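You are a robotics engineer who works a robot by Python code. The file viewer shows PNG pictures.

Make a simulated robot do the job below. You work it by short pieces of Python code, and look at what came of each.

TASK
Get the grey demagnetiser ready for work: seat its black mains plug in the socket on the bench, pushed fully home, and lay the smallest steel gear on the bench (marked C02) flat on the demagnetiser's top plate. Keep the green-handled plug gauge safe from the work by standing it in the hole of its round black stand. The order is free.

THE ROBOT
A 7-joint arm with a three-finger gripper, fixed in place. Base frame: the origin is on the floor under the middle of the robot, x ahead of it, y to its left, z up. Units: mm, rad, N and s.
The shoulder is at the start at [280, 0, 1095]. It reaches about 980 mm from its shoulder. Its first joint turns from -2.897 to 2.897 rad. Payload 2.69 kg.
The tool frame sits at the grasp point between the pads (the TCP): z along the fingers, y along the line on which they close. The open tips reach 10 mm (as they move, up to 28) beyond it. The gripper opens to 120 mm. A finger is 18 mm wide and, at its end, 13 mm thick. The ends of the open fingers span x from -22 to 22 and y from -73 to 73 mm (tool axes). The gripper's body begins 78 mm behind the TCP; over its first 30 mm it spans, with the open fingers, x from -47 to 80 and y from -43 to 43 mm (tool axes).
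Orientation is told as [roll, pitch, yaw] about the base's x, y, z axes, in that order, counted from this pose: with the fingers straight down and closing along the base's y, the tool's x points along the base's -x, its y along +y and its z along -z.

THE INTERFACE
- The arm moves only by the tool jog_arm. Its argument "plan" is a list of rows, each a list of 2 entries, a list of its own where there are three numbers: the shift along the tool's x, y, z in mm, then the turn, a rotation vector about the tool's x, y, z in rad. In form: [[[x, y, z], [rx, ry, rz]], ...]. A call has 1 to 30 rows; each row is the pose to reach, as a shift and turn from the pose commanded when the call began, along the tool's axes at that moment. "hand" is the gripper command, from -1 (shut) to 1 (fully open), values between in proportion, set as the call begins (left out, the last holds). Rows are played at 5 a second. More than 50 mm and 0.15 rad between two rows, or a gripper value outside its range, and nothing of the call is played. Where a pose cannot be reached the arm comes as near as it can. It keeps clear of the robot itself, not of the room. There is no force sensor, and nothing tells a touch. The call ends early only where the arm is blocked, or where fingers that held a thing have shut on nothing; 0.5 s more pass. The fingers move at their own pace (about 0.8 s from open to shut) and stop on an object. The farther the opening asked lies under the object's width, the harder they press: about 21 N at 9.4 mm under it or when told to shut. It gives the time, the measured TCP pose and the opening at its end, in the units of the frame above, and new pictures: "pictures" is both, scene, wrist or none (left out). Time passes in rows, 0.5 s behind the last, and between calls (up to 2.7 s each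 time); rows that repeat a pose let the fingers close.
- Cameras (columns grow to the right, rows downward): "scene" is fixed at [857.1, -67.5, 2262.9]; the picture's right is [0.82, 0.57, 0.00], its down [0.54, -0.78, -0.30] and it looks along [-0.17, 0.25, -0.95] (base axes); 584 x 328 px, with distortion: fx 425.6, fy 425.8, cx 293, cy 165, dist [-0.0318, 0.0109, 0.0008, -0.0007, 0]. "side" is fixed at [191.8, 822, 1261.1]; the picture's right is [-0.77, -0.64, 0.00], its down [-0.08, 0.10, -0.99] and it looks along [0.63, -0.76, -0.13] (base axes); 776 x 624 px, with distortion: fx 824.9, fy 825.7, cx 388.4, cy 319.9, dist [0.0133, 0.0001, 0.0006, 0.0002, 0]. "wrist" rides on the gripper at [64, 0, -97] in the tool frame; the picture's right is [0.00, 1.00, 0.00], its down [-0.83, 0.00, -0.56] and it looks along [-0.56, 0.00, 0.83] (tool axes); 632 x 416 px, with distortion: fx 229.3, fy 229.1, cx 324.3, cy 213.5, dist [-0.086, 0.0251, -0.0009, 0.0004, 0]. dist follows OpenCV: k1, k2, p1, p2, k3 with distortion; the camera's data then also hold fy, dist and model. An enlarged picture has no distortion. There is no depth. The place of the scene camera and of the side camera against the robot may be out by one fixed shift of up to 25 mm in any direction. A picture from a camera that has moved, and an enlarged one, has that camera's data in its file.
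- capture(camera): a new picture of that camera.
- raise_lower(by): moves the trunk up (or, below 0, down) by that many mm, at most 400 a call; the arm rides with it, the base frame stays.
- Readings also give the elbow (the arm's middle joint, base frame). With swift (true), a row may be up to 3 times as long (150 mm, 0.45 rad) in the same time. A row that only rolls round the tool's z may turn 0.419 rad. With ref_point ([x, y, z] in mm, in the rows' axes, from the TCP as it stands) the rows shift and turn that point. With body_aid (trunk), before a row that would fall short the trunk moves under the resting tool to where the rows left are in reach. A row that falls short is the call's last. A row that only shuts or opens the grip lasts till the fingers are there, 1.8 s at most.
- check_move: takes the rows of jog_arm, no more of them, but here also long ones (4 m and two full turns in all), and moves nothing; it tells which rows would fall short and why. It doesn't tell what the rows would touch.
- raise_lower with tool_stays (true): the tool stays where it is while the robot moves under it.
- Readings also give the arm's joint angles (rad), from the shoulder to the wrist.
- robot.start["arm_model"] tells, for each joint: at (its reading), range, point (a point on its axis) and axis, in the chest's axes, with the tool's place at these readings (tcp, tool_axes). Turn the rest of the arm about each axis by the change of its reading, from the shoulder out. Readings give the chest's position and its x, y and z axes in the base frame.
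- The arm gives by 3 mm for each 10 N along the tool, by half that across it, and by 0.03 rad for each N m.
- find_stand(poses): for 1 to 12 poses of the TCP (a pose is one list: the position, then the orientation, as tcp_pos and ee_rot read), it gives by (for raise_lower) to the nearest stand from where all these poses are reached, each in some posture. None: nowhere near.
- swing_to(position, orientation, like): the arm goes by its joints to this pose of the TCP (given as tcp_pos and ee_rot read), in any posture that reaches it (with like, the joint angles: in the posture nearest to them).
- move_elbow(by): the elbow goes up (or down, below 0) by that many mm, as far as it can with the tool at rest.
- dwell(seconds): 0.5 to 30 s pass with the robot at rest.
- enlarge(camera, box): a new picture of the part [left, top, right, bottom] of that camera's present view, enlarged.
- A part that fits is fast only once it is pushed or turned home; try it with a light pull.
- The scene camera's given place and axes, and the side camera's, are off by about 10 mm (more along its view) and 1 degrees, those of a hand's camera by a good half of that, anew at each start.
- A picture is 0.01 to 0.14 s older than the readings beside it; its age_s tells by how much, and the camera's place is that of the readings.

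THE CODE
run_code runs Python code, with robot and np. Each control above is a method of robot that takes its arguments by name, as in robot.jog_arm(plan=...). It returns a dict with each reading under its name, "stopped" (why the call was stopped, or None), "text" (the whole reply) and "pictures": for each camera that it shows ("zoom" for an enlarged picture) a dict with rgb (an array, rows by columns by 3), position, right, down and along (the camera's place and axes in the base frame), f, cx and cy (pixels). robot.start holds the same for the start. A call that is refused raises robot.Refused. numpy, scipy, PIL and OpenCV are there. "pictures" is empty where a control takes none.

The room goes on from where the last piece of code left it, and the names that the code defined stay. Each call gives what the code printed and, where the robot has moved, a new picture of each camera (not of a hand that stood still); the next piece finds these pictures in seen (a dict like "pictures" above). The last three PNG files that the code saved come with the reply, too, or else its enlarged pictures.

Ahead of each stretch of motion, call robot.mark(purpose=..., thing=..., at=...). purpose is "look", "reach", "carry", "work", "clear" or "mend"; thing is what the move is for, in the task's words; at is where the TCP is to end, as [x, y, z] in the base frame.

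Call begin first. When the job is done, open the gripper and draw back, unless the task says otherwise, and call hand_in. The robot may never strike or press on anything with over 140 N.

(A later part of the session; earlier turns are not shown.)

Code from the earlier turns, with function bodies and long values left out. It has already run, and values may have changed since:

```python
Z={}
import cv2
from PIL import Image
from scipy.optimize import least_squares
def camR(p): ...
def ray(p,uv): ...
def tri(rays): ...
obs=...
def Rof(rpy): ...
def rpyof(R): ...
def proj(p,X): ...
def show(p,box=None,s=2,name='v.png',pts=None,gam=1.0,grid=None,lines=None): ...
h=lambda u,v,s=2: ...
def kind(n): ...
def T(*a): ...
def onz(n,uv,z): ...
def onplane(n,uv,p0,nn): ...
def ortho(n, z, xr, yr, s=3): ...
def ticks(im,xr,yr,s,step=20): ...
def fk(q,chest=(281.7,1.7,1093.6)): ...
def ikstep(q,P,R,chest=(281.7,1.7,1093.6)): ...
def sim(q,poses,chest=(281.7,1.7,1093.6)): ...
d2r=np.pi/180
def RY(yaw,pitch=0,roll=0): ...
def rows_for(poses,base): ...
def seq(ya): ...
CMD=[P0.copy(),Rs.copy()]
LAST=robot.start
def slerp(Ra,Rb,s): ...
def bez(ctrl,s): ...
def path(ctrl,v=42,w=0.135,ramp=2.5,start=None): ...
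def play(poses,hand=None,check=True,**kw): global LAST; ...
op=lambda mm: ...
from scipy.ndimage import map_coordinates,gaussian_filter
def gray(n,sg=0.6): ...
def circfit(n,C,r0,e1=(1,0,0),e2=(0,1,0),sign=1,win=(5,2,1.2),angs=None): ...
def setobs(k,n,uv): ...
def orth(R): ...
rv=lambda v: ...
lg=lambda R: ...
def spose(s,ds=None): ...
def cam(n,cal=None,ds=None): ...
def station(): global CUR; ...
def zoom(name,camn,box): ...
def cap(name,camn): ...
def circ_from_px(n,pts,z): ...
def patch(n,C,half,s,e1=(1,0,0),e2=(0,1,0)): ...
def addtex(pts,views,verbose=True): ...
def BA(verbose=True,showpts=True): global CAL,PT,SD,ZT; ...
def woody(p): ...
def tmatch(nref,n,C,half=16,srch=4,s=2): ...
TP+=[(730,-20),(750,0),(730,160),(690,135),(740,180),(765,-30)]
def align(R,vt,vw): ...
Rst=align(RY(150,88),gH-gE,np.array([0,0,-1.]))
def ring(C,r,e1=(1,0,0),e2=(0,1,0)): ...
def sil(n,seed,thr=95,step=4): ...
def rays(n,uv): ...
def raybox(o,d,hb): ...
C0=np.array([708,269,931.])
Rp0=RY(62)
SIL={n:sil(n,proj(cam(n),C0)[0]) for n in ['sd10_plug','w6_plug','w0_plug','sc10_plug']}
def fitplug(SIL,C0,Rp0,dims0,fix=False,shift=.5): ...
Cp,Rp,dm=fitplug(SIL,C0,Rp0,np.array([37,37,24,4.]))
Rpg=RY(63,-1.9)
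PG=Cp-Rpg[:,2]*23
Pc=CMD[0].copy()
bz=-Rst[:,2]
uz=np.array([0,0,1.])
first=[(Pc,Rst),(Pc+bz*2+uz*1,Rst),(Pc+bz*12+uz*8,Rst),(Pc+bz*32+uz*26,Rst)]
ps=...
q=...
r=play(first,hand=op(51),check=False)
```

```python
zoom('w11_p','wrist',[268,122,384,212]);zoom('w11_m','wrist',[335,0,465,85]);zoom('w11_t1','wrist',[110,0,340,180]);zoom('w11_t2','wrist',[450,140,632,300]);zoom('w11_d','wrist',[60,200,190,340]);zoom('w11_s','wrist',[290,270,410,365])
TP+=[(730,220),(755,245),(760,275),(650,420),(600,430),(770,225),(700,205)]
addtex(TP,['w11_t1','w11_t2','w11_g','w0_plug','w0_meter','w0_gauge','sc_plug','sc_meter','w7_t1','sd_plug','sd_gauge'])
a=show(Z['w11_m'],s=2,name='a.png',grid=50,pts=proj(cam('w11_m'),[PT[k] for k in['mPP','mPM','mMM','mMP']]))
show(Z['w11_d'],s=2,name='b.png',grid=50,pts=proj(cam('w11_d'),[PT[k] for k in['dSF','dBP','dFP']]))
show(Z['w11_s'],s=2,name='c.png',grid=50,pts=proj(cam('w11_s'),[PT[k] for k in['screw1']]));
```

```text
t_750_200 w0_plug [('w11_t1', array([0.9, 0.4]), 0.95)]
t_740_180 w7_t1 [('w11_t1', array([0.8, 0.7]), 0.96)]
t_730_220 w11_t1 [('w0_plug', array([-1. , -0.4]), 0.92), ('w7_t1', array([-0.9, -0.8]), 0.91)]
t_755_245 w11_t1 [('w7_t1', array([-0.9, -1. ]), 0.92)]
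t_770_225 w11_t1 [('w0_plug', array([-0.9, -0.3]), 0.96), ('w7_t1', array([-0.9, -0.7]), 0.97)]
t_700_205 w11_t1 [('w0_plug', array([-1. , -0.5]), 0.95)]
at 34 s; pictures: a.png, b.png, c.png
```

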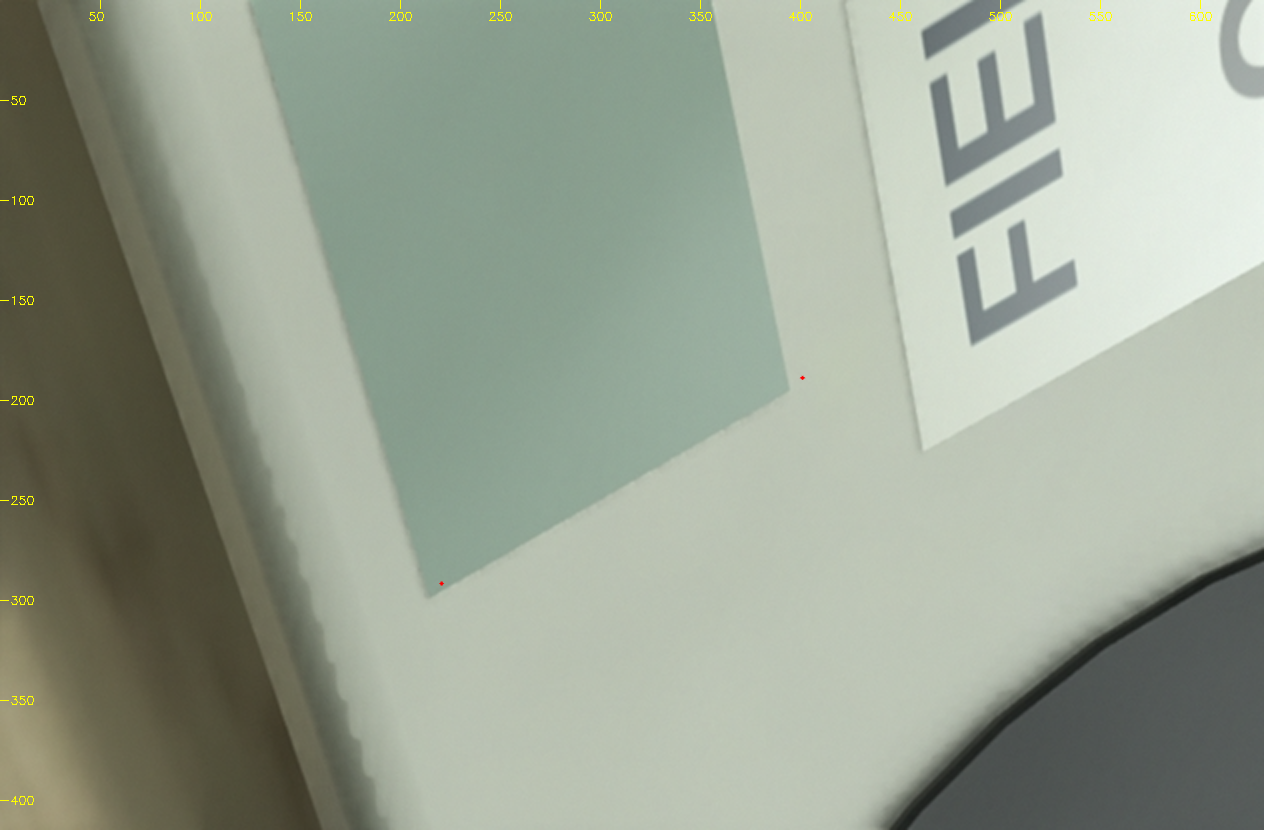

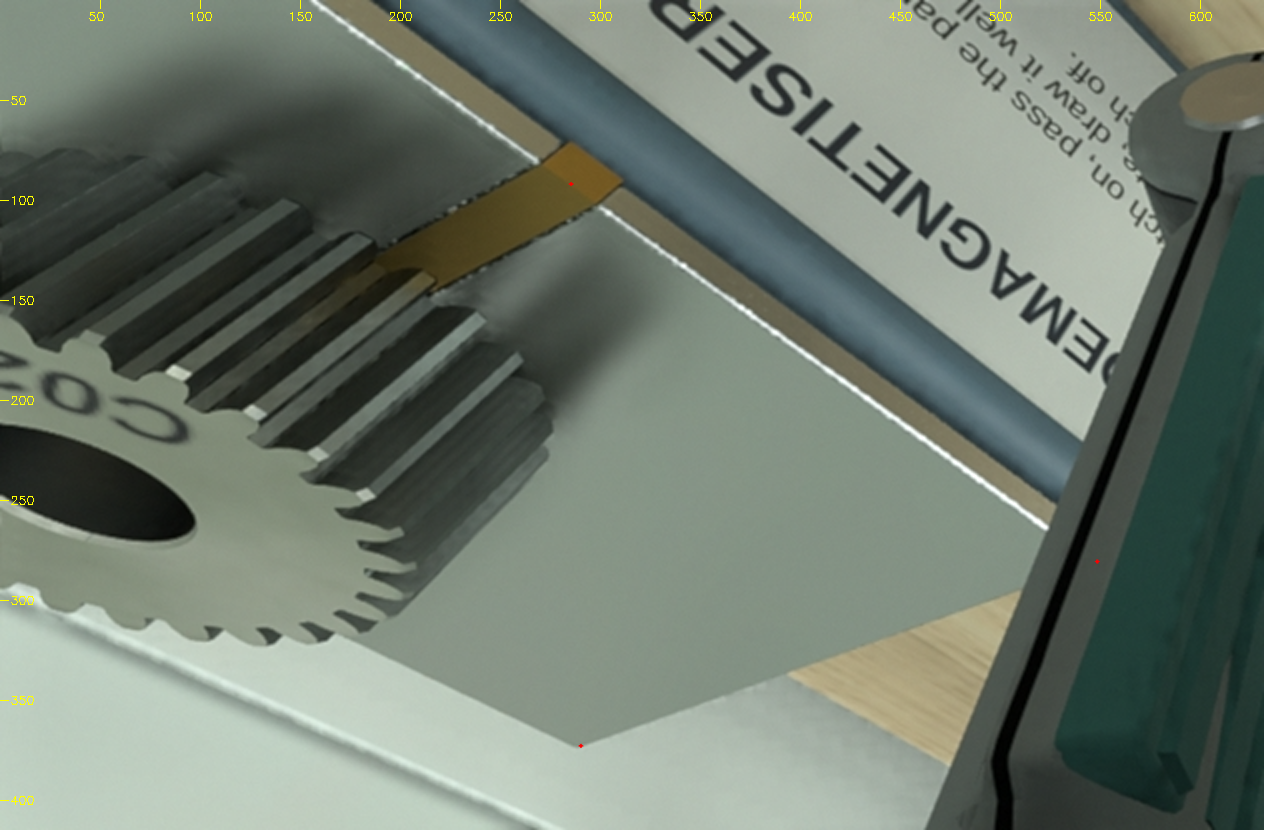

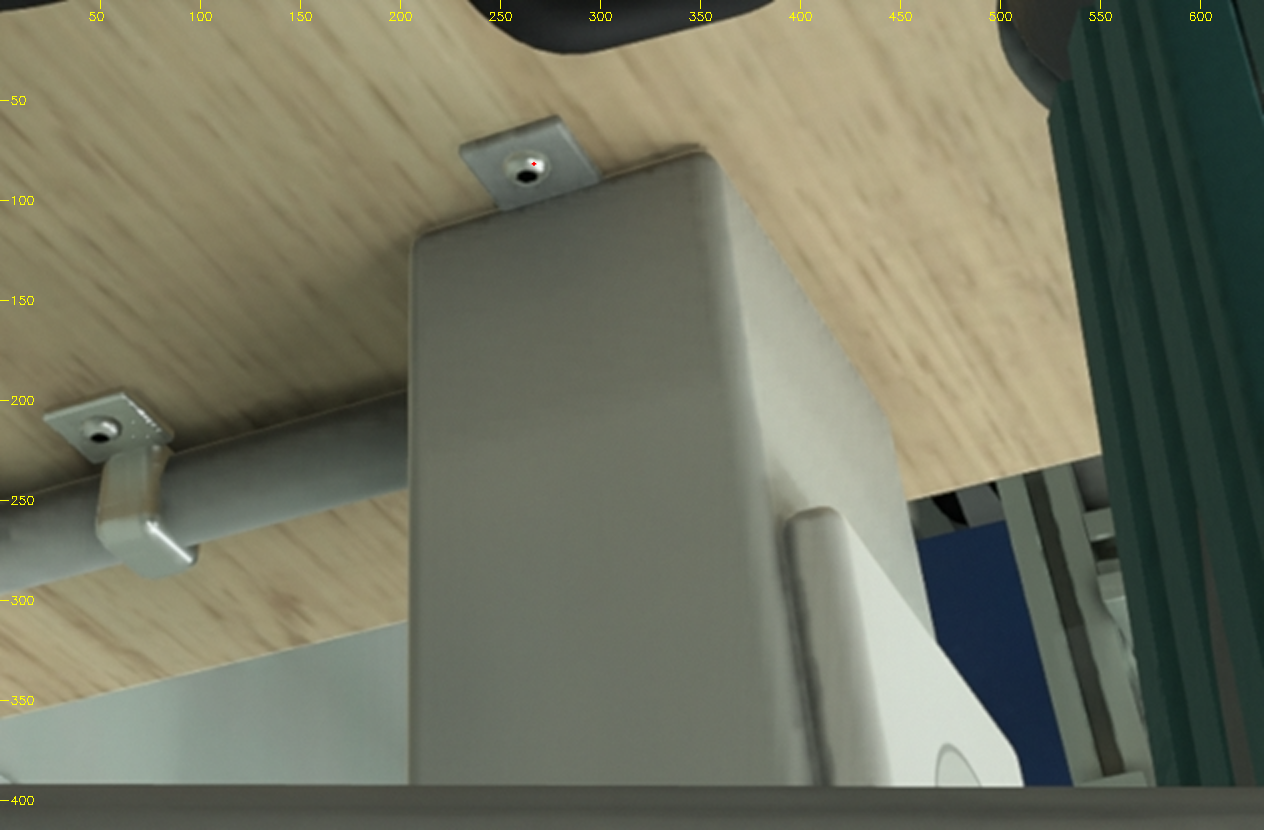

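```python
setobs('mPP','w11_m',h(430,598));setobs('mMP','w11_m',h(789,389));setobs('dSF','w11_d',h(569,182));setobs('dBP','w11_d',h(579,748))
def blob(n,uv,r=5):
    g=gray(n,.5);u,v=int(round(uv[0])),int(round(uv[1]));w=g[v-r:v+r+1,u-r:u+r+1];lo=w.min();hi=np.percentile(w,80)
    m=np.clip((hi*.6+lo*.4-w),0,(hi-lo)*.3);k,lab=cv2.connectedComponents((m>0).astype(np.uint8));m=m*(lab==lab.ravel()[w.argmin()]);Y,X=np.mgrid[-r:r+1,-r:r+1]
    return (u+(m*X).sum()/m.sum(),v+(m*Y).sum()/m.sum())
obs['screw1']=[('sc_sock',blob('sc_sock',(196,281))),('w0_plug',blob('w0_plug',(586,248))),('w11_s',blob('w11_s',h(527,176),9))]
obs['screw2']=[('sc_sock',blob('sc_sock',(398,278))),('w0_sock',blob('w0_sock',(207,243))),('w11_s',blob('w11_s',h(100,437),8)),('w4_t2',blob('w4_t2',(511,101),11))]
print(obs['screw1'],obs['screw2'])
BA()
SIL['w11_p']=sil('w11_p',proj(cam('w11_p'),Cp)[0],thr=105);o,d=rays('w11_p',SIL['w11_p']);SIL['w11_p']=SIL['w11_p'][np.linalg.norm(np.cross(Cp-o,d),axis=1)<27]
def fitplug(SIL,C0,Rp0,dims0,fix=False,shift=.3):
    ns=list(SIL);RR={n:rays(n,SIL[n]) for n in ns}
    def res(x,fs):
        R=rv(x[3:6])@Rp0;out=[];dm=x[6:10]
        for i,n in enumerate(ns):
            o,d=RR[n];o=o+x[10+3*i:13+3*i];e=(raybox(R.T@(o-x[:3]),d@R,dm[:3]/2-dm[3])-dm[3])/.15
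            out.append(np.sign(e)*fs*np.sqrt(np.log1p((e/fs)**2))*.5)
        out.append(x[10:]/shift);out.append((dm-dims0)/(.01 if fix else 5))
        return np.concatenate(out)
    x=np.r_[C0,0,0,0,dims0,np.zeros(3*len(ns))]
    for fs in (5,.7): s=least_squares(res,x,args=(fs,),x_scale='jac',max_nfev=40);x=s.x
    print('C',x[:3],'rpy',rpyof(rv(x[3:6])@Rp0)/d2r,'dims',x[6:10],'shifts',x[10:],'med',np.median(np.abs(s.fun))*.3)
    return x[:3],rv(x[3:6])@Rp0,x[6:10]
Cp,Rp,dm=fitplug(SIL,Cp,Rp,dm)
P,R=spose(11);print('plug in tool',R.T@(Cp-P),lg(R.T@Rp)/d2r)
print('meter edge',onz('w11_m',h(220,400),924),onz('w11_m',h(180,400),902))
zoom('sd_sock2','side',[35,475,165,620]);zoom('sc_sock2','scene',[335,100,410,155])
xr=(720,830);yr=(430,570)
a=ticks(ortho('sc_sock2',1050,xr,yr,5),xr,yr,5,10);b=ticks(ortho('w0_sock',1050,xr,yr,5),xr,yr,5,10)
Image.fromarray(np.hstack([a,b])).save('a.png');show(Z['sd_sock2'],s=1,name='b.png',grid=50);
```

```text
[('sc_sock', (np.float64(196.0481199038034), np.float64(280.63346884319554))), ('w0_plug', (np.float64(585.4223594238691), np.float64(249.3002152035582))), ('w11_s', (np.float64(263.07549518232344), np.float64(87.94403895893419)))] [('sc_sock', (np.float64(398.42107823836795), np.float64(277.29505802787554))), ('w0_sock', (np.float64(206.56854670613103), np.float64(243.09886872909865))), ('w11_s', (np.float64(49.44076118953988), np.float64(218.929929715896))), ('w4_t2', (np.float64(512.2387520056193), np.float64(101.37438184825041)))]
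screw2 sc_sock [-51.701  81.263]
dSB sd_dem [-0.562 -2.538]
dFM sc_dem [ 2.493 -2.981]
dSB sc_dem [0.486 2.729]
dSB w4_g [ 1.24  -2.825]
sd_grip0 (9, -60, 10) [-1.085 -0.86 ]
sc_grip0 (-9, -60, 10) [-0.523  1.758]
sc_grip0 (-22, 60, 10) [-1.187  1.497]
sd6_grip (9, -20.1, 28) [-0.861  0.202]
[[ -1.127   3.527   4.834   0.006  -0.001  -0.003]
 [-13.972  10.05  -11.303   0.01   -0.      0.   ]
 [  7.597   3.902 -12.294  -0.006   0.002   0.005]] 281.2595783766952 637 258
[[0.3   0.292 0.37  0.001 0.001 0.001]
 [1.117 1.072 0.974 0.001 0.001 0.001]
 [3.76  2.657 1.682 0.002 0.002 0.001]]
DS {0: array([-0.304, -0.843, -0.03 ,  0.   , -0.001, -0.001]), 1: array([ 0.318,  0.407, -0.662,  0.   , -0.   ,  0.001]), 2: array([0.112, 1.294, 0.51 , 0.   , 0.   , 0.001]), 3: array([-0.125, -0.121,  0.054,  0.   , -0.   ,  0.001]), 4: array([ 0.335,  0.588, -0.636,  0.   , -0.   , -0.   ]), 5: array([ 0.062,  0.252, -0.248, -0.   , -0.   ,  0.001]), 6: array([ 0.16 , -0.794,  0.147, -0.   ,  0.   ,  0.   ]), 7: array([ 0.667, -0.057, -0.314,  0.001,  0.   ,  0.001]), 8: array([ 0.11 , -0.211,  0.113,  0.   ,  0.001,  0.001]), 9: array([-0.314,  0.684, -0.568, -0.   ,  0.001, -0.   ]), 10: array([ 0.072,  0.253, -0.204, -0.001,  0.   , -0.   ]), 11: array([-0.498, -0.155,  0.352, -0.001,  0.001,  0.001])}
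FG {0: array([-0.503,  0.559, -0.515]), 1: array([-0.85 ,  0.582,  0.588]), 6: array([-0.33 ,  0.162, -0.115]), 7: array([-0.278,  0.187, -0.002])}
table 899.8693087825158
holeP [741.4 509.9 999.5] [0.6 0.5 0.6]
holeM [741.  491.  999.6] [0.6 0.5 0.6]
A14 [554.2   7.4 923.5] [0.3 0.4 0.5]
C02 [553.5 -81.6 923.5] [0.4 0.5 0.5]
B07 [ 559.7 -169.5  923.6] [0.5 0.6 0.5]
B08 [642.3  10.6 923.5] [0.3 0.4 0.5]
A15 [643.6 -80.4 923.5] [0.4 0.6 0.5]
screw1 [777.8 446.  904.5] [0.6 0.6 0.7]
dFP [834.5 305.8 985.1] [0.5 0.4 0.5]
dBP [945.4 306.  985.3] [0.6 0.5 0.5]
dBM [945.8 154.1 985.2] [0.6 0.5 0.5]
dFM [834.4 154.6 985.1] [0.4 0.4 0.5]
dSF [834.2 230.2 985.2] [0.4 0.4 0.5]
dSB [945.5 229.8 985.5] [0.7 0.5 0.7]
mPP [650.9 228.2 927.9] [0.3 0.4 0.5]
mPM [650.9 172.5 927.9] [0.3 0.4 0.5]
mMM [627.1 172.4 928. ] [0.3 0.4 0.5]
mMP [627.  228.2 928. ] [0.3 0.4 0.5]
stand [888.9  18.  939.2] [0.5 0.4 0.5]
gear4 [ 889.7  230.4 1019.4] [0.5 0.5 0.6]
gEnd [710.3  67.1 909.7] [0.4 0.4 0.6]
screw2 [880.1 481.9 904.2] [0.8 1.  0.9]
C [707.863 270.529 930.461] rpy [-0.012 -1.777 62.954] dims [39.778 35.605 23.918  6.186] shifts [-0.106 -0.135 -0.111 -0.059 -0.007  0.079 -0.001  0.108  0.087  0.047  0.056  0.014  0.119 -0.022 -0.069] med 0.048074007486030405
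plug in tool [-1.37  -0.38  64.066] [-0.079  0.012  0.038]
meter edge [659.028 212.2   924.   ] [659.013 210.825 902.   ]
at 34 s; pictures: a.png, b.png
```

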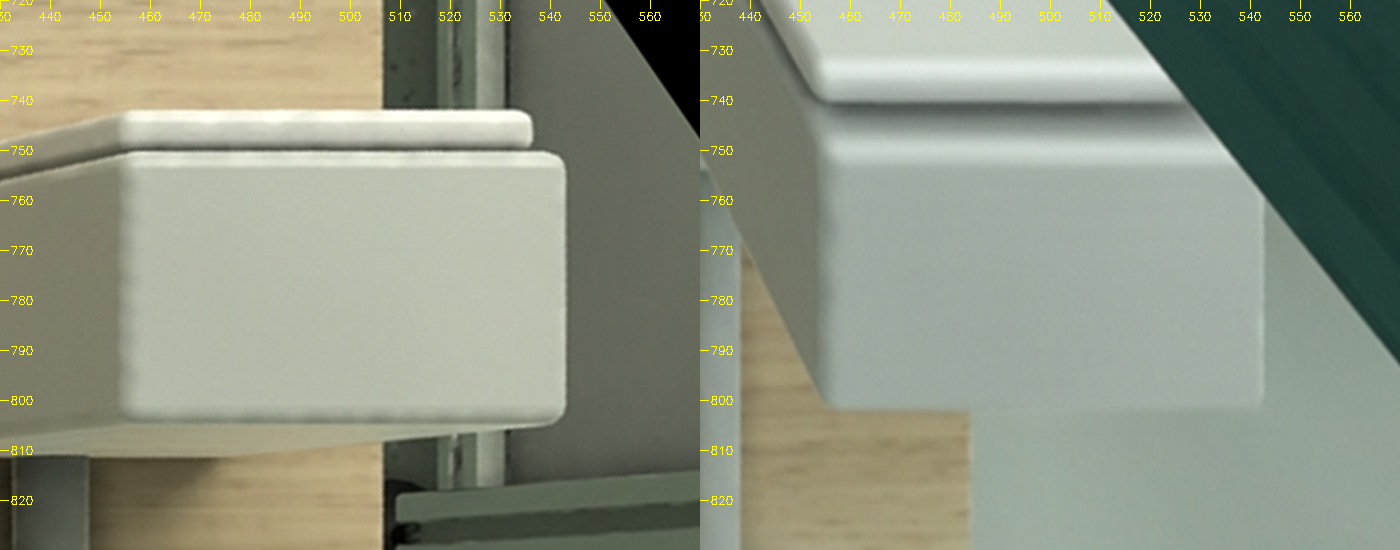

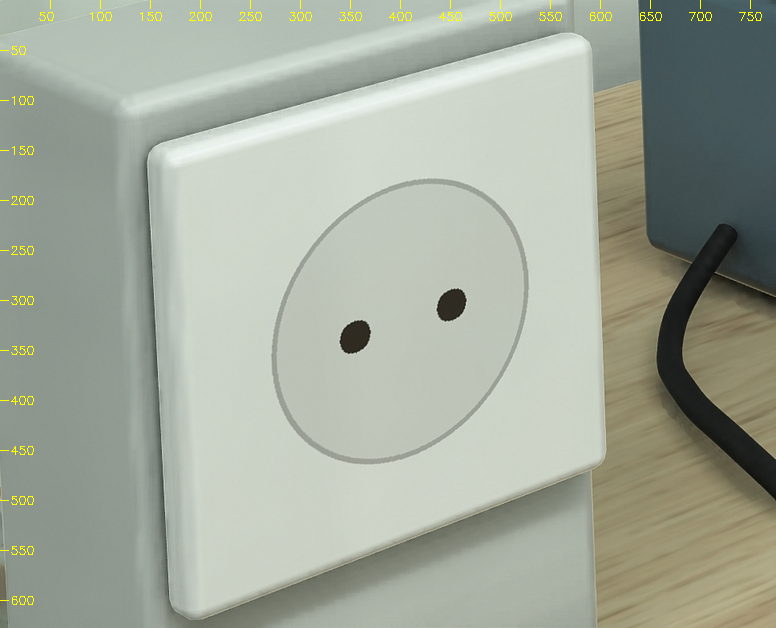

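```python
obs['screw2']=obs['screw2'][1:]
CMD[:]=list(spose(11));Pc,Rc=CMD[0].copy(),CMD[1].copy()
play([(Pc+Rc@np.array([-1.37*a,-.38*a,41.2*s]),Rc) for a,s in [(.4,.14),(.8,.42),(1,.7),(1,.9),(1,1)]])
station();zoom('w12_p','wrist',[258,140,394,245]);zoom('sd12_plug','side',[270,505,400,610])
```

```text
5 rows; stopped None t 35.5 tcp [707.8, 270.2, 954.1] [0.0, -0.03, 1.1] open 51.1 
 q [-0.899, 0.564, -0.454, 1.854, 0.365, 0.777, -0.85] elbow [442.0, 177.2, 1407.3] chest [281.3, 0.8, 1092.7] 
 meas-cmd [0.295 0.291 0.784] [-0.     0.002  0.001]
at 36 s; pictures: scene, wrist, side, 148_zoom.png, 149_zoom.png
```

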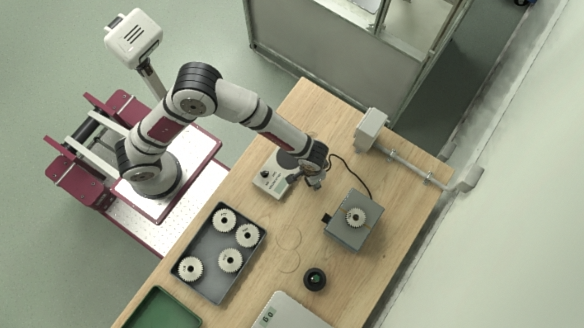

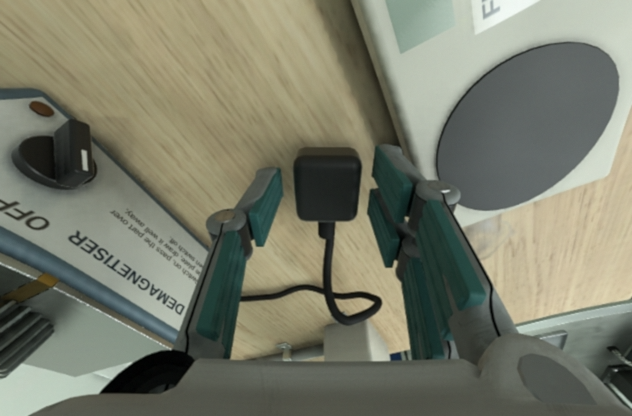

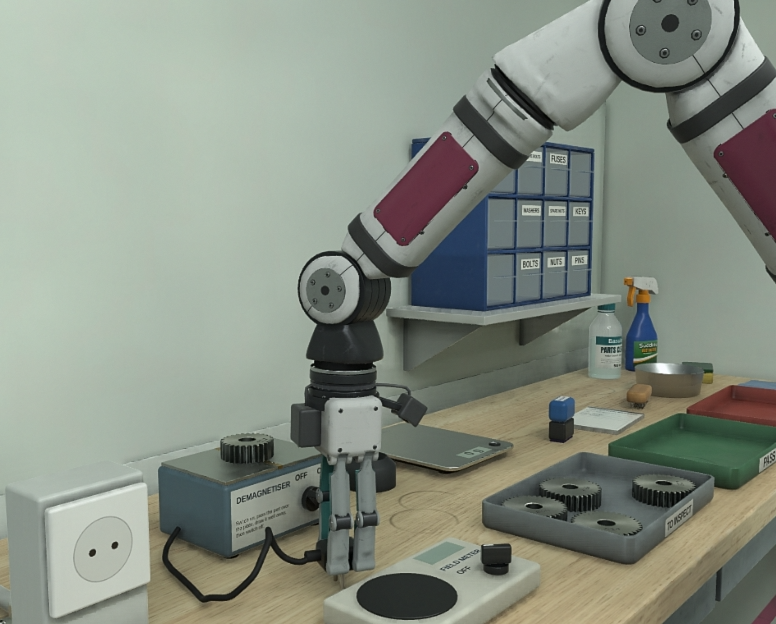

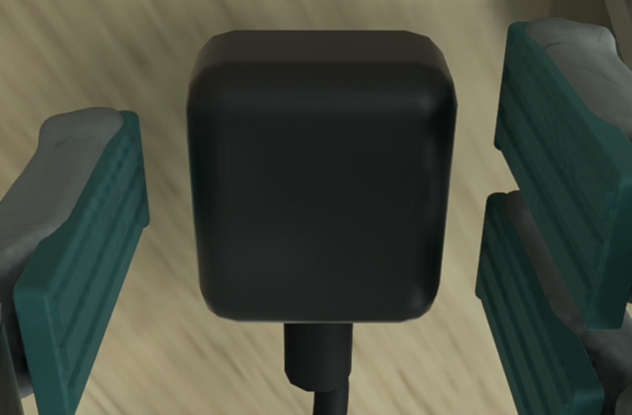

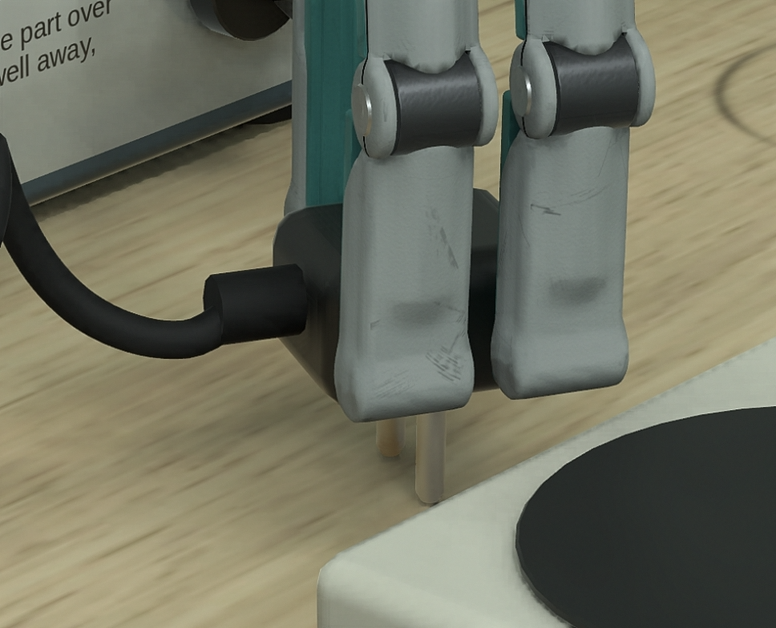

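```python
zoom('w12_t1','wrist',[90,0,340,190]);zoom('w12_m','wrist',[365,0,495,85]);zoom('w12_s','wrist',[240,310,340,375]);zoom('w12_d','wrist',[0,240,120,330])
play([tuple(CMD)]*2,hand=-1,check=False)
station();zoom('w13_p','wrist',[258,140,394,245]);zoom('sd13_plug','side',[270,505,400,610])
a=np.dstack([Z['w12_p']['rgb'][...,0],Z['w13_p']['rgb'][...,0],Z['w13_p']['rgb'][...,0]]);show(a,[150,10,500,400],s=2,name='a.png',gam=.6)
a=np.hstack([Z['sd12_plug']['rgb'][180:530,190:540],Z['sd13_plug']['rgb'][180:530,190:540]]);show(a,s=2,name='b.png',gam=.7);
```

```text
2 rows; stopped None t 36.6 tcp [707.2, 270.1, 953.3] [-0.005, -0.037, 1.099] open 36.2 
 q [-0.901, 0.56, -0.454, 1.861, 0.365, 0.768, -0.85] elbow [441.9, 176.6, 1408.6] chest [281.4, 0.8, 1092.7] 
 meas-cmd [-0.305  0.191 -0.016] [ 0.004 -0.006 -0.001]
at 37 s; pictures: scene, wrist, side, a.png, b.png
```

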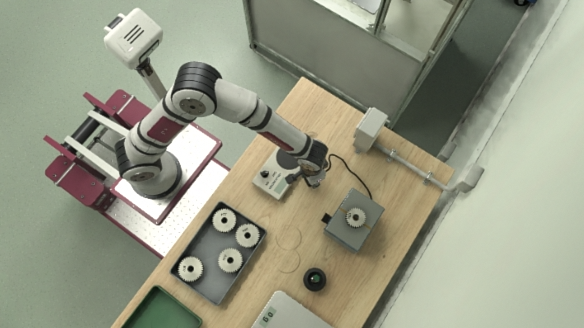

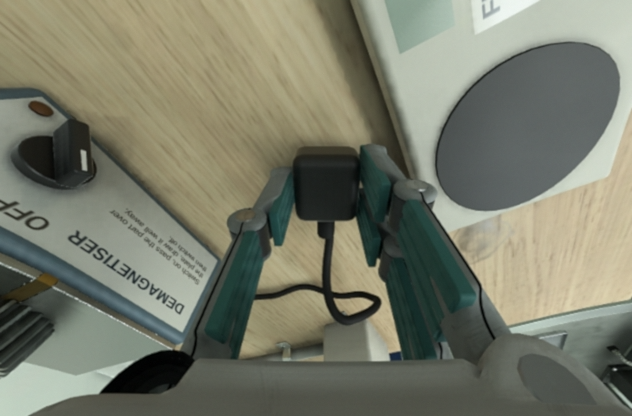

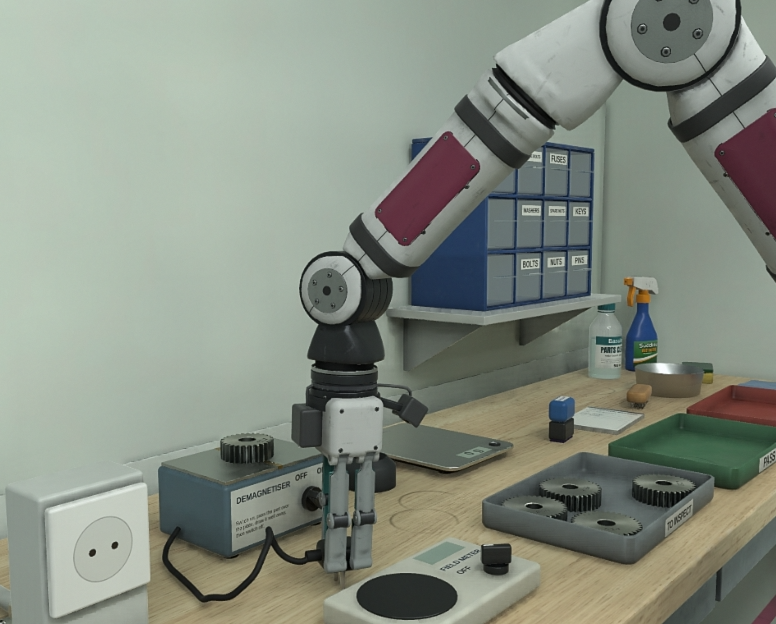

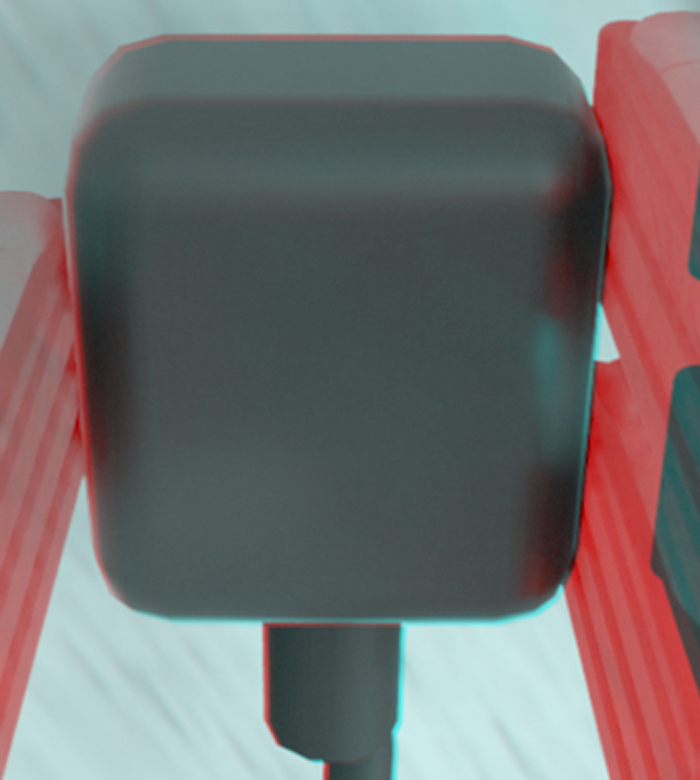

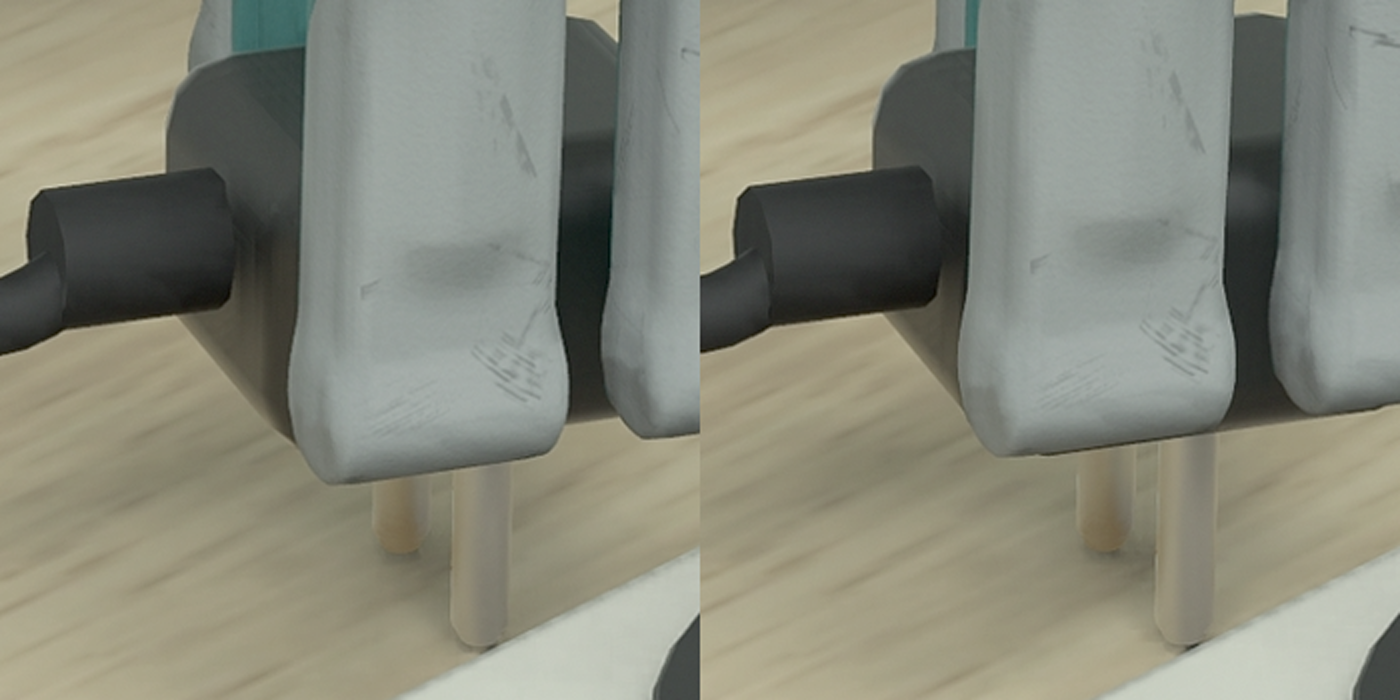

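```python
zoom('sd_cab','side',[145,500,335,620])
from scipy.interpolate import splprep,splev
from scipy.ndimage import distance_transform_edt as edt
print('exit',T(('sd_dem',(128,424)),('w4_t2',(92,210))))
print('exit on side face',onplane('sd_dem',(129,423),(0,308.5,0),np.array([0,1,0])))
sc=[(188,186),(212,173),(234,154),(239,128),(233,103),(236,86),(250,79),(280,92),(310,113),(330,145),(348,170),(378,193),(410,228),(440,265),(457,298),(462,325)]
w0=np.array([(335,192),(355,202),(378,228),(398,250),(412,256),(428,242),(450,215),(475,195),(490,191),(495,208),(488,230),(466,252),(450,285),(437,322),(418,360),(395,392),(370,412)],float)
tck,u=splprep(w0.T,s=3);W=np.array(splev(np.linspace(0,1,300),tck)).T
sd=np.array([(267,402),(245,425),(215,430),(170,420),(125,385),(95,335),(75,270),(62,256),(62,300),(40,370),(10,440)],float)
def dmap(n):
    m=Z[n]['rgb'].max(2)<58
    return gaussian_filter(edt(~m)-edt(m),1)
DM={n:dmap(n) for n in ['sd_cab','w0_plug']}
X=[]
for uv in sc:
    zs=np.arange(902,975,.5);Q=np.array([onz('sc_plug',uv,z) for z in zs]);c=0
    for n in DM:
        p=proj(cam(n),Q);c=c+np.maximum(map_coordinates(DM[n],p[:,::-1].T,order=1,mode='nearest'),-6)
    X.append(Q[np.argmin(c)]);print(X[-1].round(),c.min().round(1))
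X=np.array(X);print(np.linalg.norm(np.diff(X,axis=0),axis=1).sum())
show(Z['sd_cab'],s=1,name='a.png',pts=proj(cam('sd_cab'),X));
```

```text
exit (array([882.9, 331.8, 932.1]), array([0.49, 0.49]))
exit on side face [914.441 308.5   917.724]
[723. 303. 930.] -10.4
[731. 317. 934.] -10.3
[737. 329. 952.] -10.5
[732. 338. 970.] -10.7
[721. 351. 963.] -10.9
[715. 365. 952.] -10.5
[718. 378. 936.] -10.2
[735. 387. 920.] -10.5
[757. 388. 914.] -10.3
[777. 381. 904.] -10.2
[795. 374. 904.] -10.1
[817. 371. 908.] -10.4
[845. 363. 908.] -10.1
[872. 355. 904.] -10.1
[891. 343. 906.] -10.1
[901. 330. 908.] -7.8
328.12858871222033
at 37 s; pictures: a.png
```

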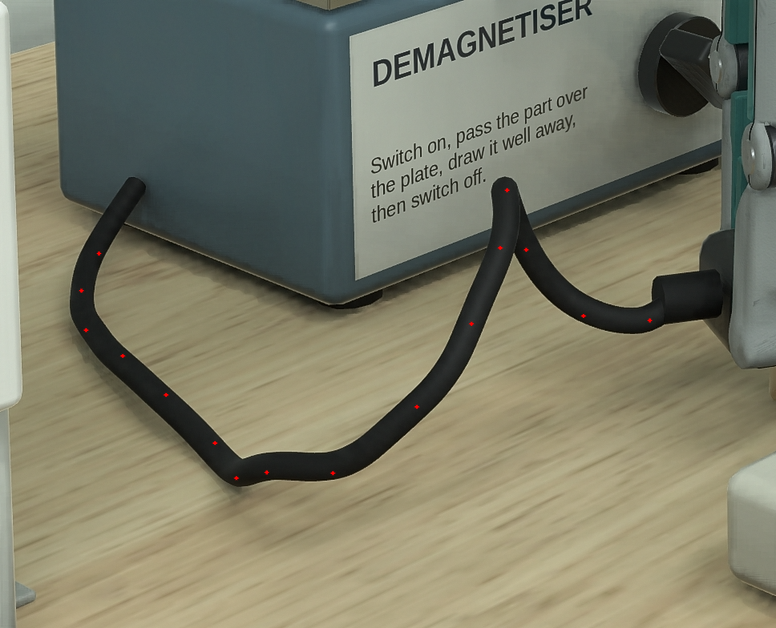

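```python
setobs('holeP','sd_sock2',blob('sd_sock2',(355,336),24));setobs('holeM','sd_sock2',blob('sd_sock2',(451,304),24))
for k in('holeP','holeM'):
    obs[k]=[o for o in obs[k] if o[0]!='sd_sock'];setobs(k,'w0_sock',blob('w0_sock',dict(obs[k])['w0_sock'],9));print(obs[k])
print('partition',onz('sc6',(255,52),60),onz('sc6',(392,122),60))
Rso=RY(180,90);Pc=CMD[0].copy();Rc=CMD[1].copy();PS1=np.array([661,499,992.])
up=[(Pc+[0,0,z],Rc) for z in (6,20)]
ps=up+path([(Pc+[0,5,70],slerp(Rc,RY(115,40),.25)),((690,400,1040),RY(120,45)),((655,470,1005),RY(165,78)),(PS1,Rso)],start=up[-1],ramp=2.4)
q=np.array(LAST['joint angles']);EX=np.array([914.4,308.5,917.7])
for P,R in ps:
    q,e=ikstep(q,P,R);pts=fk(q)[2]
    print(P.round(),'pins',(P+R@[0,0,54]).round(),'lead %.0f'%np.linalg.norm(P+R@[-33,0,23]-EX),'box',(P+R@[-47,0,-100]).round(),'wrist',pts[5].round(),'elb',pts[3].round(),q.round(2))
print(len(ps),robot.check_move(plan=rows_for(ps+[(np.array([715,500,1000.]),Rso)],CMD))['text'])
```

```text
[('sd_sock2', (np.float64(354.76347965066003), np.float64(336.4386294371904))), ('w0_sock', (np.float64(352.35646628487416), np.float64(178.03652772990054)))]
[('sd_sock2', (np.float64(451.1101547509975), np.float64(304.41828255880625))), ('w0_sock', (np.float64(317.3652988357251), np.float64(177.9088146915513)))]
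partition [-103.124  950.962   60.   ] [ 790.266 1022.87    60.   ]
[708. 270. 959.] pins [708. 271. 905.] lead 193 box [ 727.  309. 1061.] wrist [ 704.  263. 1195.] elb [ 441.  177. 1409.] [-0.9   0.56 -0.46  1.85  0.36  0.78 -0.85]
[708. 270. 973.] pins [708. 271. 919.] lead 195 box [ 727.  309. 1075.] wrist [ 704.  263. 1209.] elb [ 436.  172. 1414.] [-0.91  0.54 -0.47  1.84  0.35  0.81 -0.83]
[707. 271. 980.] pins [708. 271. 926.] lead 197 box [ 726.  314. 1080.] wrist [ 704.  272. 1215.] elb [ 433.  175. 1414.] [-0.93  0.54 -0.48  1.82  0.31  0.85 -0.83]
[707. 278. 990.] pins [708. 274. 936.] lead 201 box [ 721.  328. 1087.] wrist [ 702.  293. 1225.] elb [ 427.  184. 1412.] [-0.97  0.55 -0.5   1.77  0.24  0.91 -0.82]
[ 705.  288. 1000.] pins [707. 280. 946.] lead 207 box [ 714.  348. 1092.] wrist [ 696.  323. 1232.] elb [ 421.  197. 1407.] [-1.03  0.57 -0.51  1.72  0.15  0.97 -0.81]
[ 703.  301. 1006.] pins [706. 288. 954.] lead 213 box [ 704.  369. 1093.] wrist [ 687.  354. 1235.] elb [ 414.  211. 1401.] [-1.08  0.6  -0.52  1.67  0.07  1.03 -0.81]
[ 700.  313. 1011.] pins [706. 297. 960.] lead 219 box [ 694.  389. 1092.] wrist [ 675.  385. 1234.] elb [ 407.  226. 1393.] [-1.14  0.63 -0.53  1.62 -0.01  1.07 -0.81]
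[ 698.  327. 1015.] pins [707. 307. 965.] lead 225 box [ 682.  407. 1089.] wrist [ 660.  414. 1230.] elb [ 399.  240. 1385.] [-1.19  0.66 -0.53  1.58 -0.09  1.11 -0.82]
[ 695.  340. 1017.] pins [707. 317. 970.] lead 232 box [ 670.  425. 1084.] wrist [ 642.  441. 1223.] elb [ 389.  254. 1377.] [-1.24  0.69 -0.54  1.55 -0.16  1.14 -0.83]
[ 692.  353. 1019.] pins [708. 328. 974.] lead 237 box [ 657.  440. 1077.] wrist [ 623.  465. 1214.] elb [ 379.  268. 1368.] [-1.29  0.72 -0.55  1.53 -0.24  1.16 -0.85]
[ 689.  367. 1020.] pins [709. 339. 978.] lead 243 box [ 643.  454. 1070.] wrist [ 602.  486. 1203.] elb [ 367.  280. 1360.] [-1.34  0.75 -0.56  1.51 -0.31  1.17 -0.86]
[ 686.  380. 1020.] pins [710. 351. 981.] lead 249 box [ 630.  466. 1061.] wrist [ 581.  504. 1190.] elb [ 354.  292. 1351.] [-1.39  0.78 -0.57  1.51 -0.39  1.16 -0.87]
[ 683.  393. 1020.] pins [711. 364. 984.] lead 255 box [ 617.  476. 1051.] wrist [ 559.  519. 1175.] elb [ 341.  302. 1342.] [-1.44  0.81 -0.58  1.51 -0.46  1.15 -0.88]
[ 679.  406. 1018.] pins [712. 378. 986.] lead 260 box [ 605.  484. 1041.] wrist [ 536.  530. 1158.] elb [ 326.  312. 1333.] [-1.5   0.84 -0.59  1.52 -0.54  1.14 -0.88]
[ 676.  419. 1017.] pins [713. 391. 989.] lead 265 box [ 593.  491. 1030.] wrist [ 515.  537. 1140.] elb [ 310.  321. 1324.] [-1.55  0.87 -0.61  1.54 -0.62  1.11 -0.88]
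[ 673.  431. 1015.] pins [714. 406. 990.] lead 271 box [ 583.  495. 1018.] wrist [ 494.  541. 1121.] elb [ 294.  328. 1314.] [-1.6   0.9  -0.64  1.56 -0.71  1.07 -0.86]
[ 670.  443. 1012.] pins [714. 421. 992.] lead 276 box [ 574.  498. 1007.] wrist [ 475.  541. 1101.] elb [ 277.  336. 1303.] [-1.65  0.94 -0.66  1.59 -0.79  1.03 -0.83]
[ 667.  455. 1009.] pins [715. 436. 992.] lead 281 box [567. 500. 995.] wrist [ 458.  538. 1080.] elb [ 259.  342. 1291.] [-1.71  0.97 -0.7   1.63 -0.88  0.98 -0.79]
[ 664.  467. 1005.] pins [715. 452. 993.] lead 287 box [561. 500. 982.] wrist [ 444.  531. 1059.] elb [ 240.  349. 1276.] [-1.76  1.02 -0.74  1.67 -0.98  0.93 -0.73]
[ 662.  478. 1001.] pins [714. 468. 993.] lead 292 box [558. 500. 970.] wrist [ 433.  522. 1036.] elb [ 220.  355. 1258.] [-1.82  1.07 -0.78  1.71 -1.09  0.88 -0.65]
[660. 489. 997.] pins [714. 484. 993.] lead 297 box [558. 499. 957.] wrist [ 427.  510. 1014.] elb [ 200.  361. 1235.] [-1.87  1.14 -0.84  1.74 -1.2   0.82 -0.54]
[661. 496. 993.] pins [715. 495. 992.] lead 301 box [560. 499. 948.] wrist [425. 502. 998.] elb [ 188.  365. 1215.] [-1.9   1.2  -0.88  1.77 -1.29  0.79 -0.45]
[661. 499. 992.] pins [715. 499. 992.] lead 302 box [561. 499. 945.] wrist [426. 499. 992.] elb [ 184.  366. 1207.] [-1.91  1.22 -0.9   1.77 -1.32  0.77 -0.4 ]
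23 every row is in reach
at 37 s; pictures: scene, wrist, side
```

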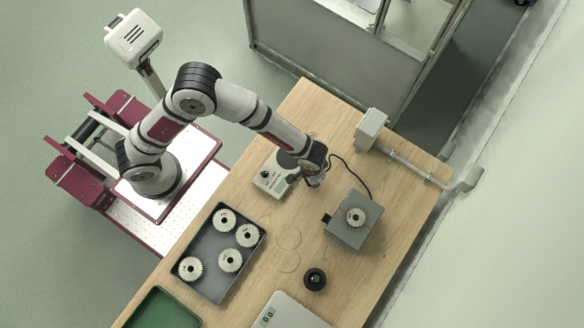

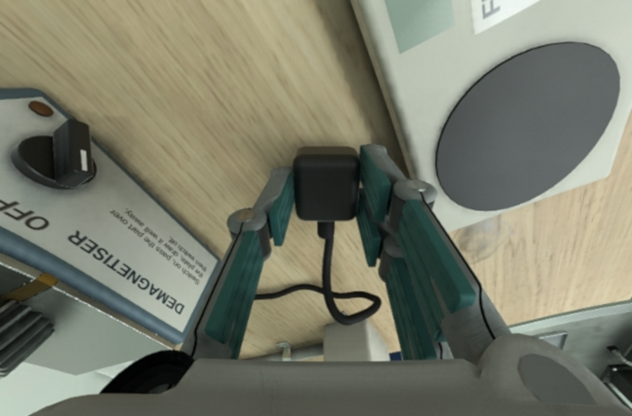

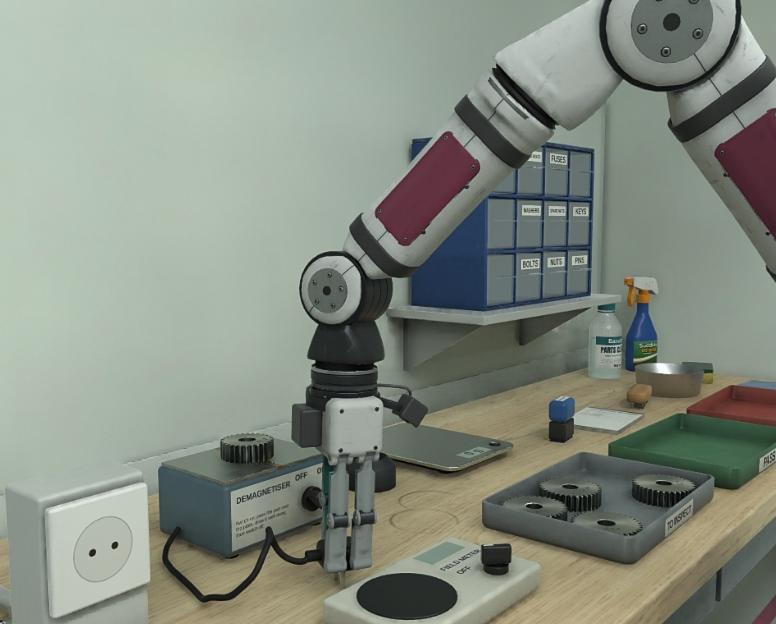

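```python
robot.mark(purpose='carry',thing='black mains plug',at=[683,500.4,999.5])
play(ps,check=False)
station();zoom('w14_p','wrist',[258,140,394,245]);zoom('w14_s','wrist',[235,70,420,200]);zoom('sd14','side',[35,475,235,620]);zoom('sc14','scene',[312,95,392,150])
```

```text
23 rows; stopped None t 42.2 tcp [660.1, 498.9, 992.6] [2.367, 1.568, -0.769] open 36.2 
 q [-1.604, 0.995, -0.431, 1.78, -1.637, 1.162, -0.36] elbow [286.6, 348.7, 1279.1] chest [281.1, 1.3, 1092.6] 
 meas-cmd [-0.9 -0.1  0.6] [-0.002 -0.002  0.006]
at 42 s; pictures: scene, wrist, side, 166_zoom.png, 167_zoom.png, 168_zoom.png
```

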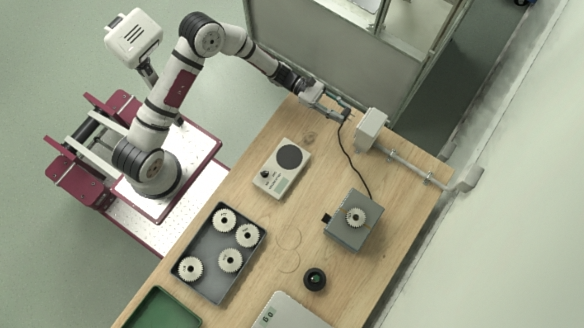

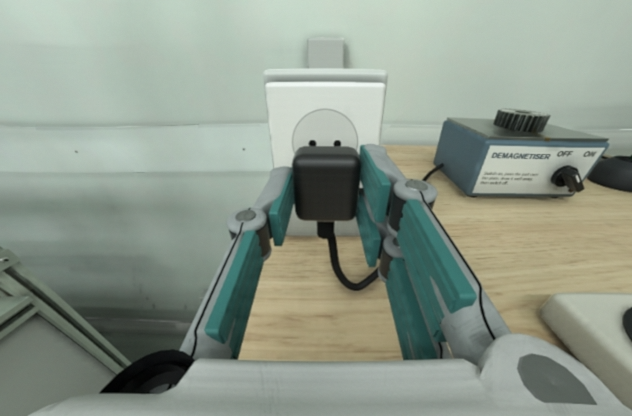

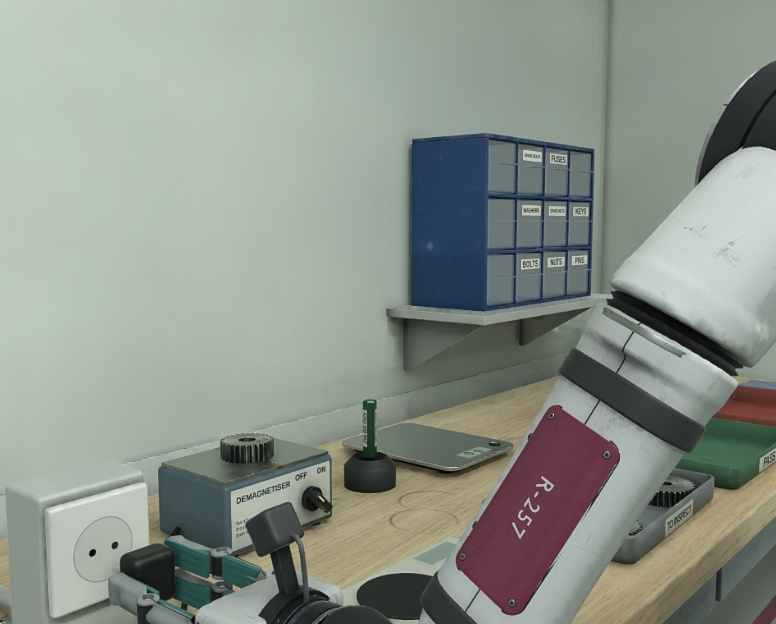

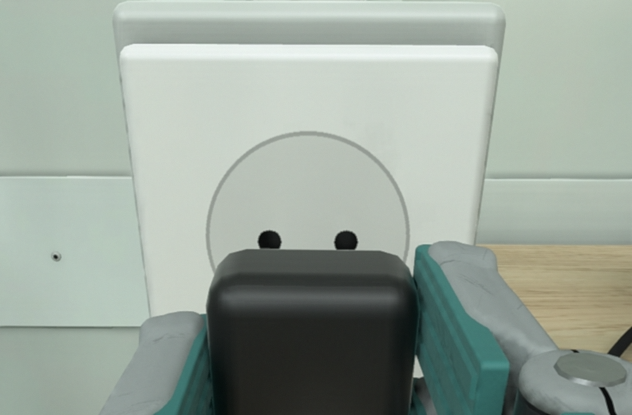

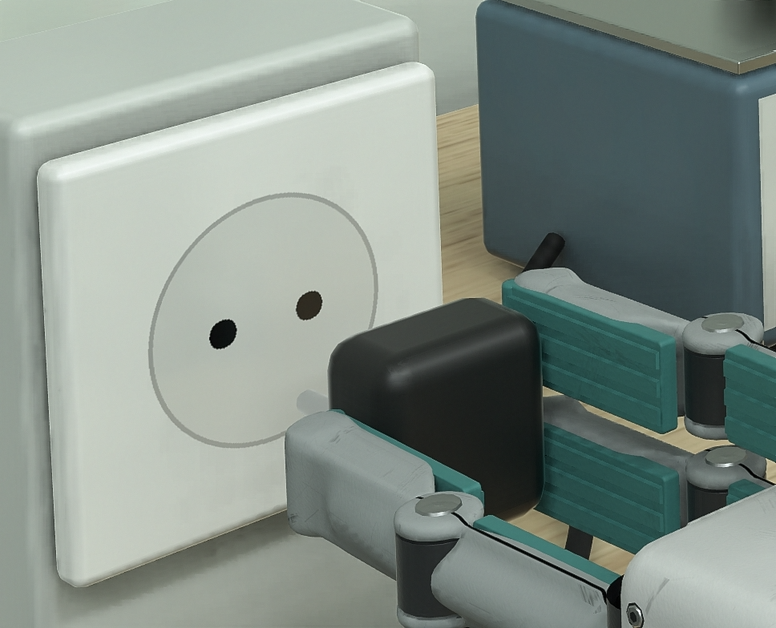

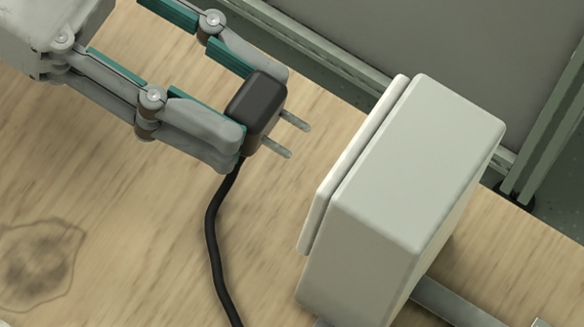

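```python
zoom('w14_h','wrist',[272,100,378,170]);zoom('w14_d','wrist',[430,95,620,210]);zoom('sd14_b','side',[60,510,190,615])
for k in('holeP','holeM'):
    u2,r,C,m=circfit('w14_h',onplane('w14_s',(269.5,241.5) if k=='holeP' else (345.5,241.8),PT[k],np.array([1,0,0])),2.8,e1=(0,1,0),e2=(0,0,1),win=(1.2,.7),angs=np.linspace(-.5,np.pi+.5,40));print(k,C,r,m);setobs(k,'w14_h',u2)
addtex(TP,['w12_t1','w11_t1','w7_t1','w0_plug'])
a=np.dstack([Z['w13_p']['rgb'][...,0],Z['w14_p']['rgb'][...,0],Z['w14_p']['rgb'][...,0]]);show(a,[150,10,500,400],s=2,name='a.png',gam=.6)
show(Z['w14_d'],s=2,name='b.png',grid=50,pts=proj(cam('w14_d'),[PT[k] for k in['dSF','dBP','dFP','dFM']]))
show(Z['w12_m'],s=2,name='c.png',grid=50,pts=proj(cam('w12_m'),[PT[k] for k in['mPP','mMP']]));print(proj(cam('w12_d'),PT['dSF']),proj(cam('w12_s'),PT['screw2']))
```

```text
holeP [741.372 509.9   999.522] 2.9317265951080578 0.0377535080033109
holeM [741.027 490.759 999.659] 2.9231498712819697 0.03469675460827193
t_750_200 w0_plug [('w12_t1', array([ 0.3, -0. ]), 0.93)]
t_730_220 w11_t1 [('w12_t1', array([-0. ,  0.1]), 0.91)]
t_770_225 w11_t1 [('w12_t1', array([ 0.1, -0. ]), 0.93)]
[[215.415 195.706]] [[279.439 237.057]]
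at 42 s; pictures: a.png, b.png, c.png
```

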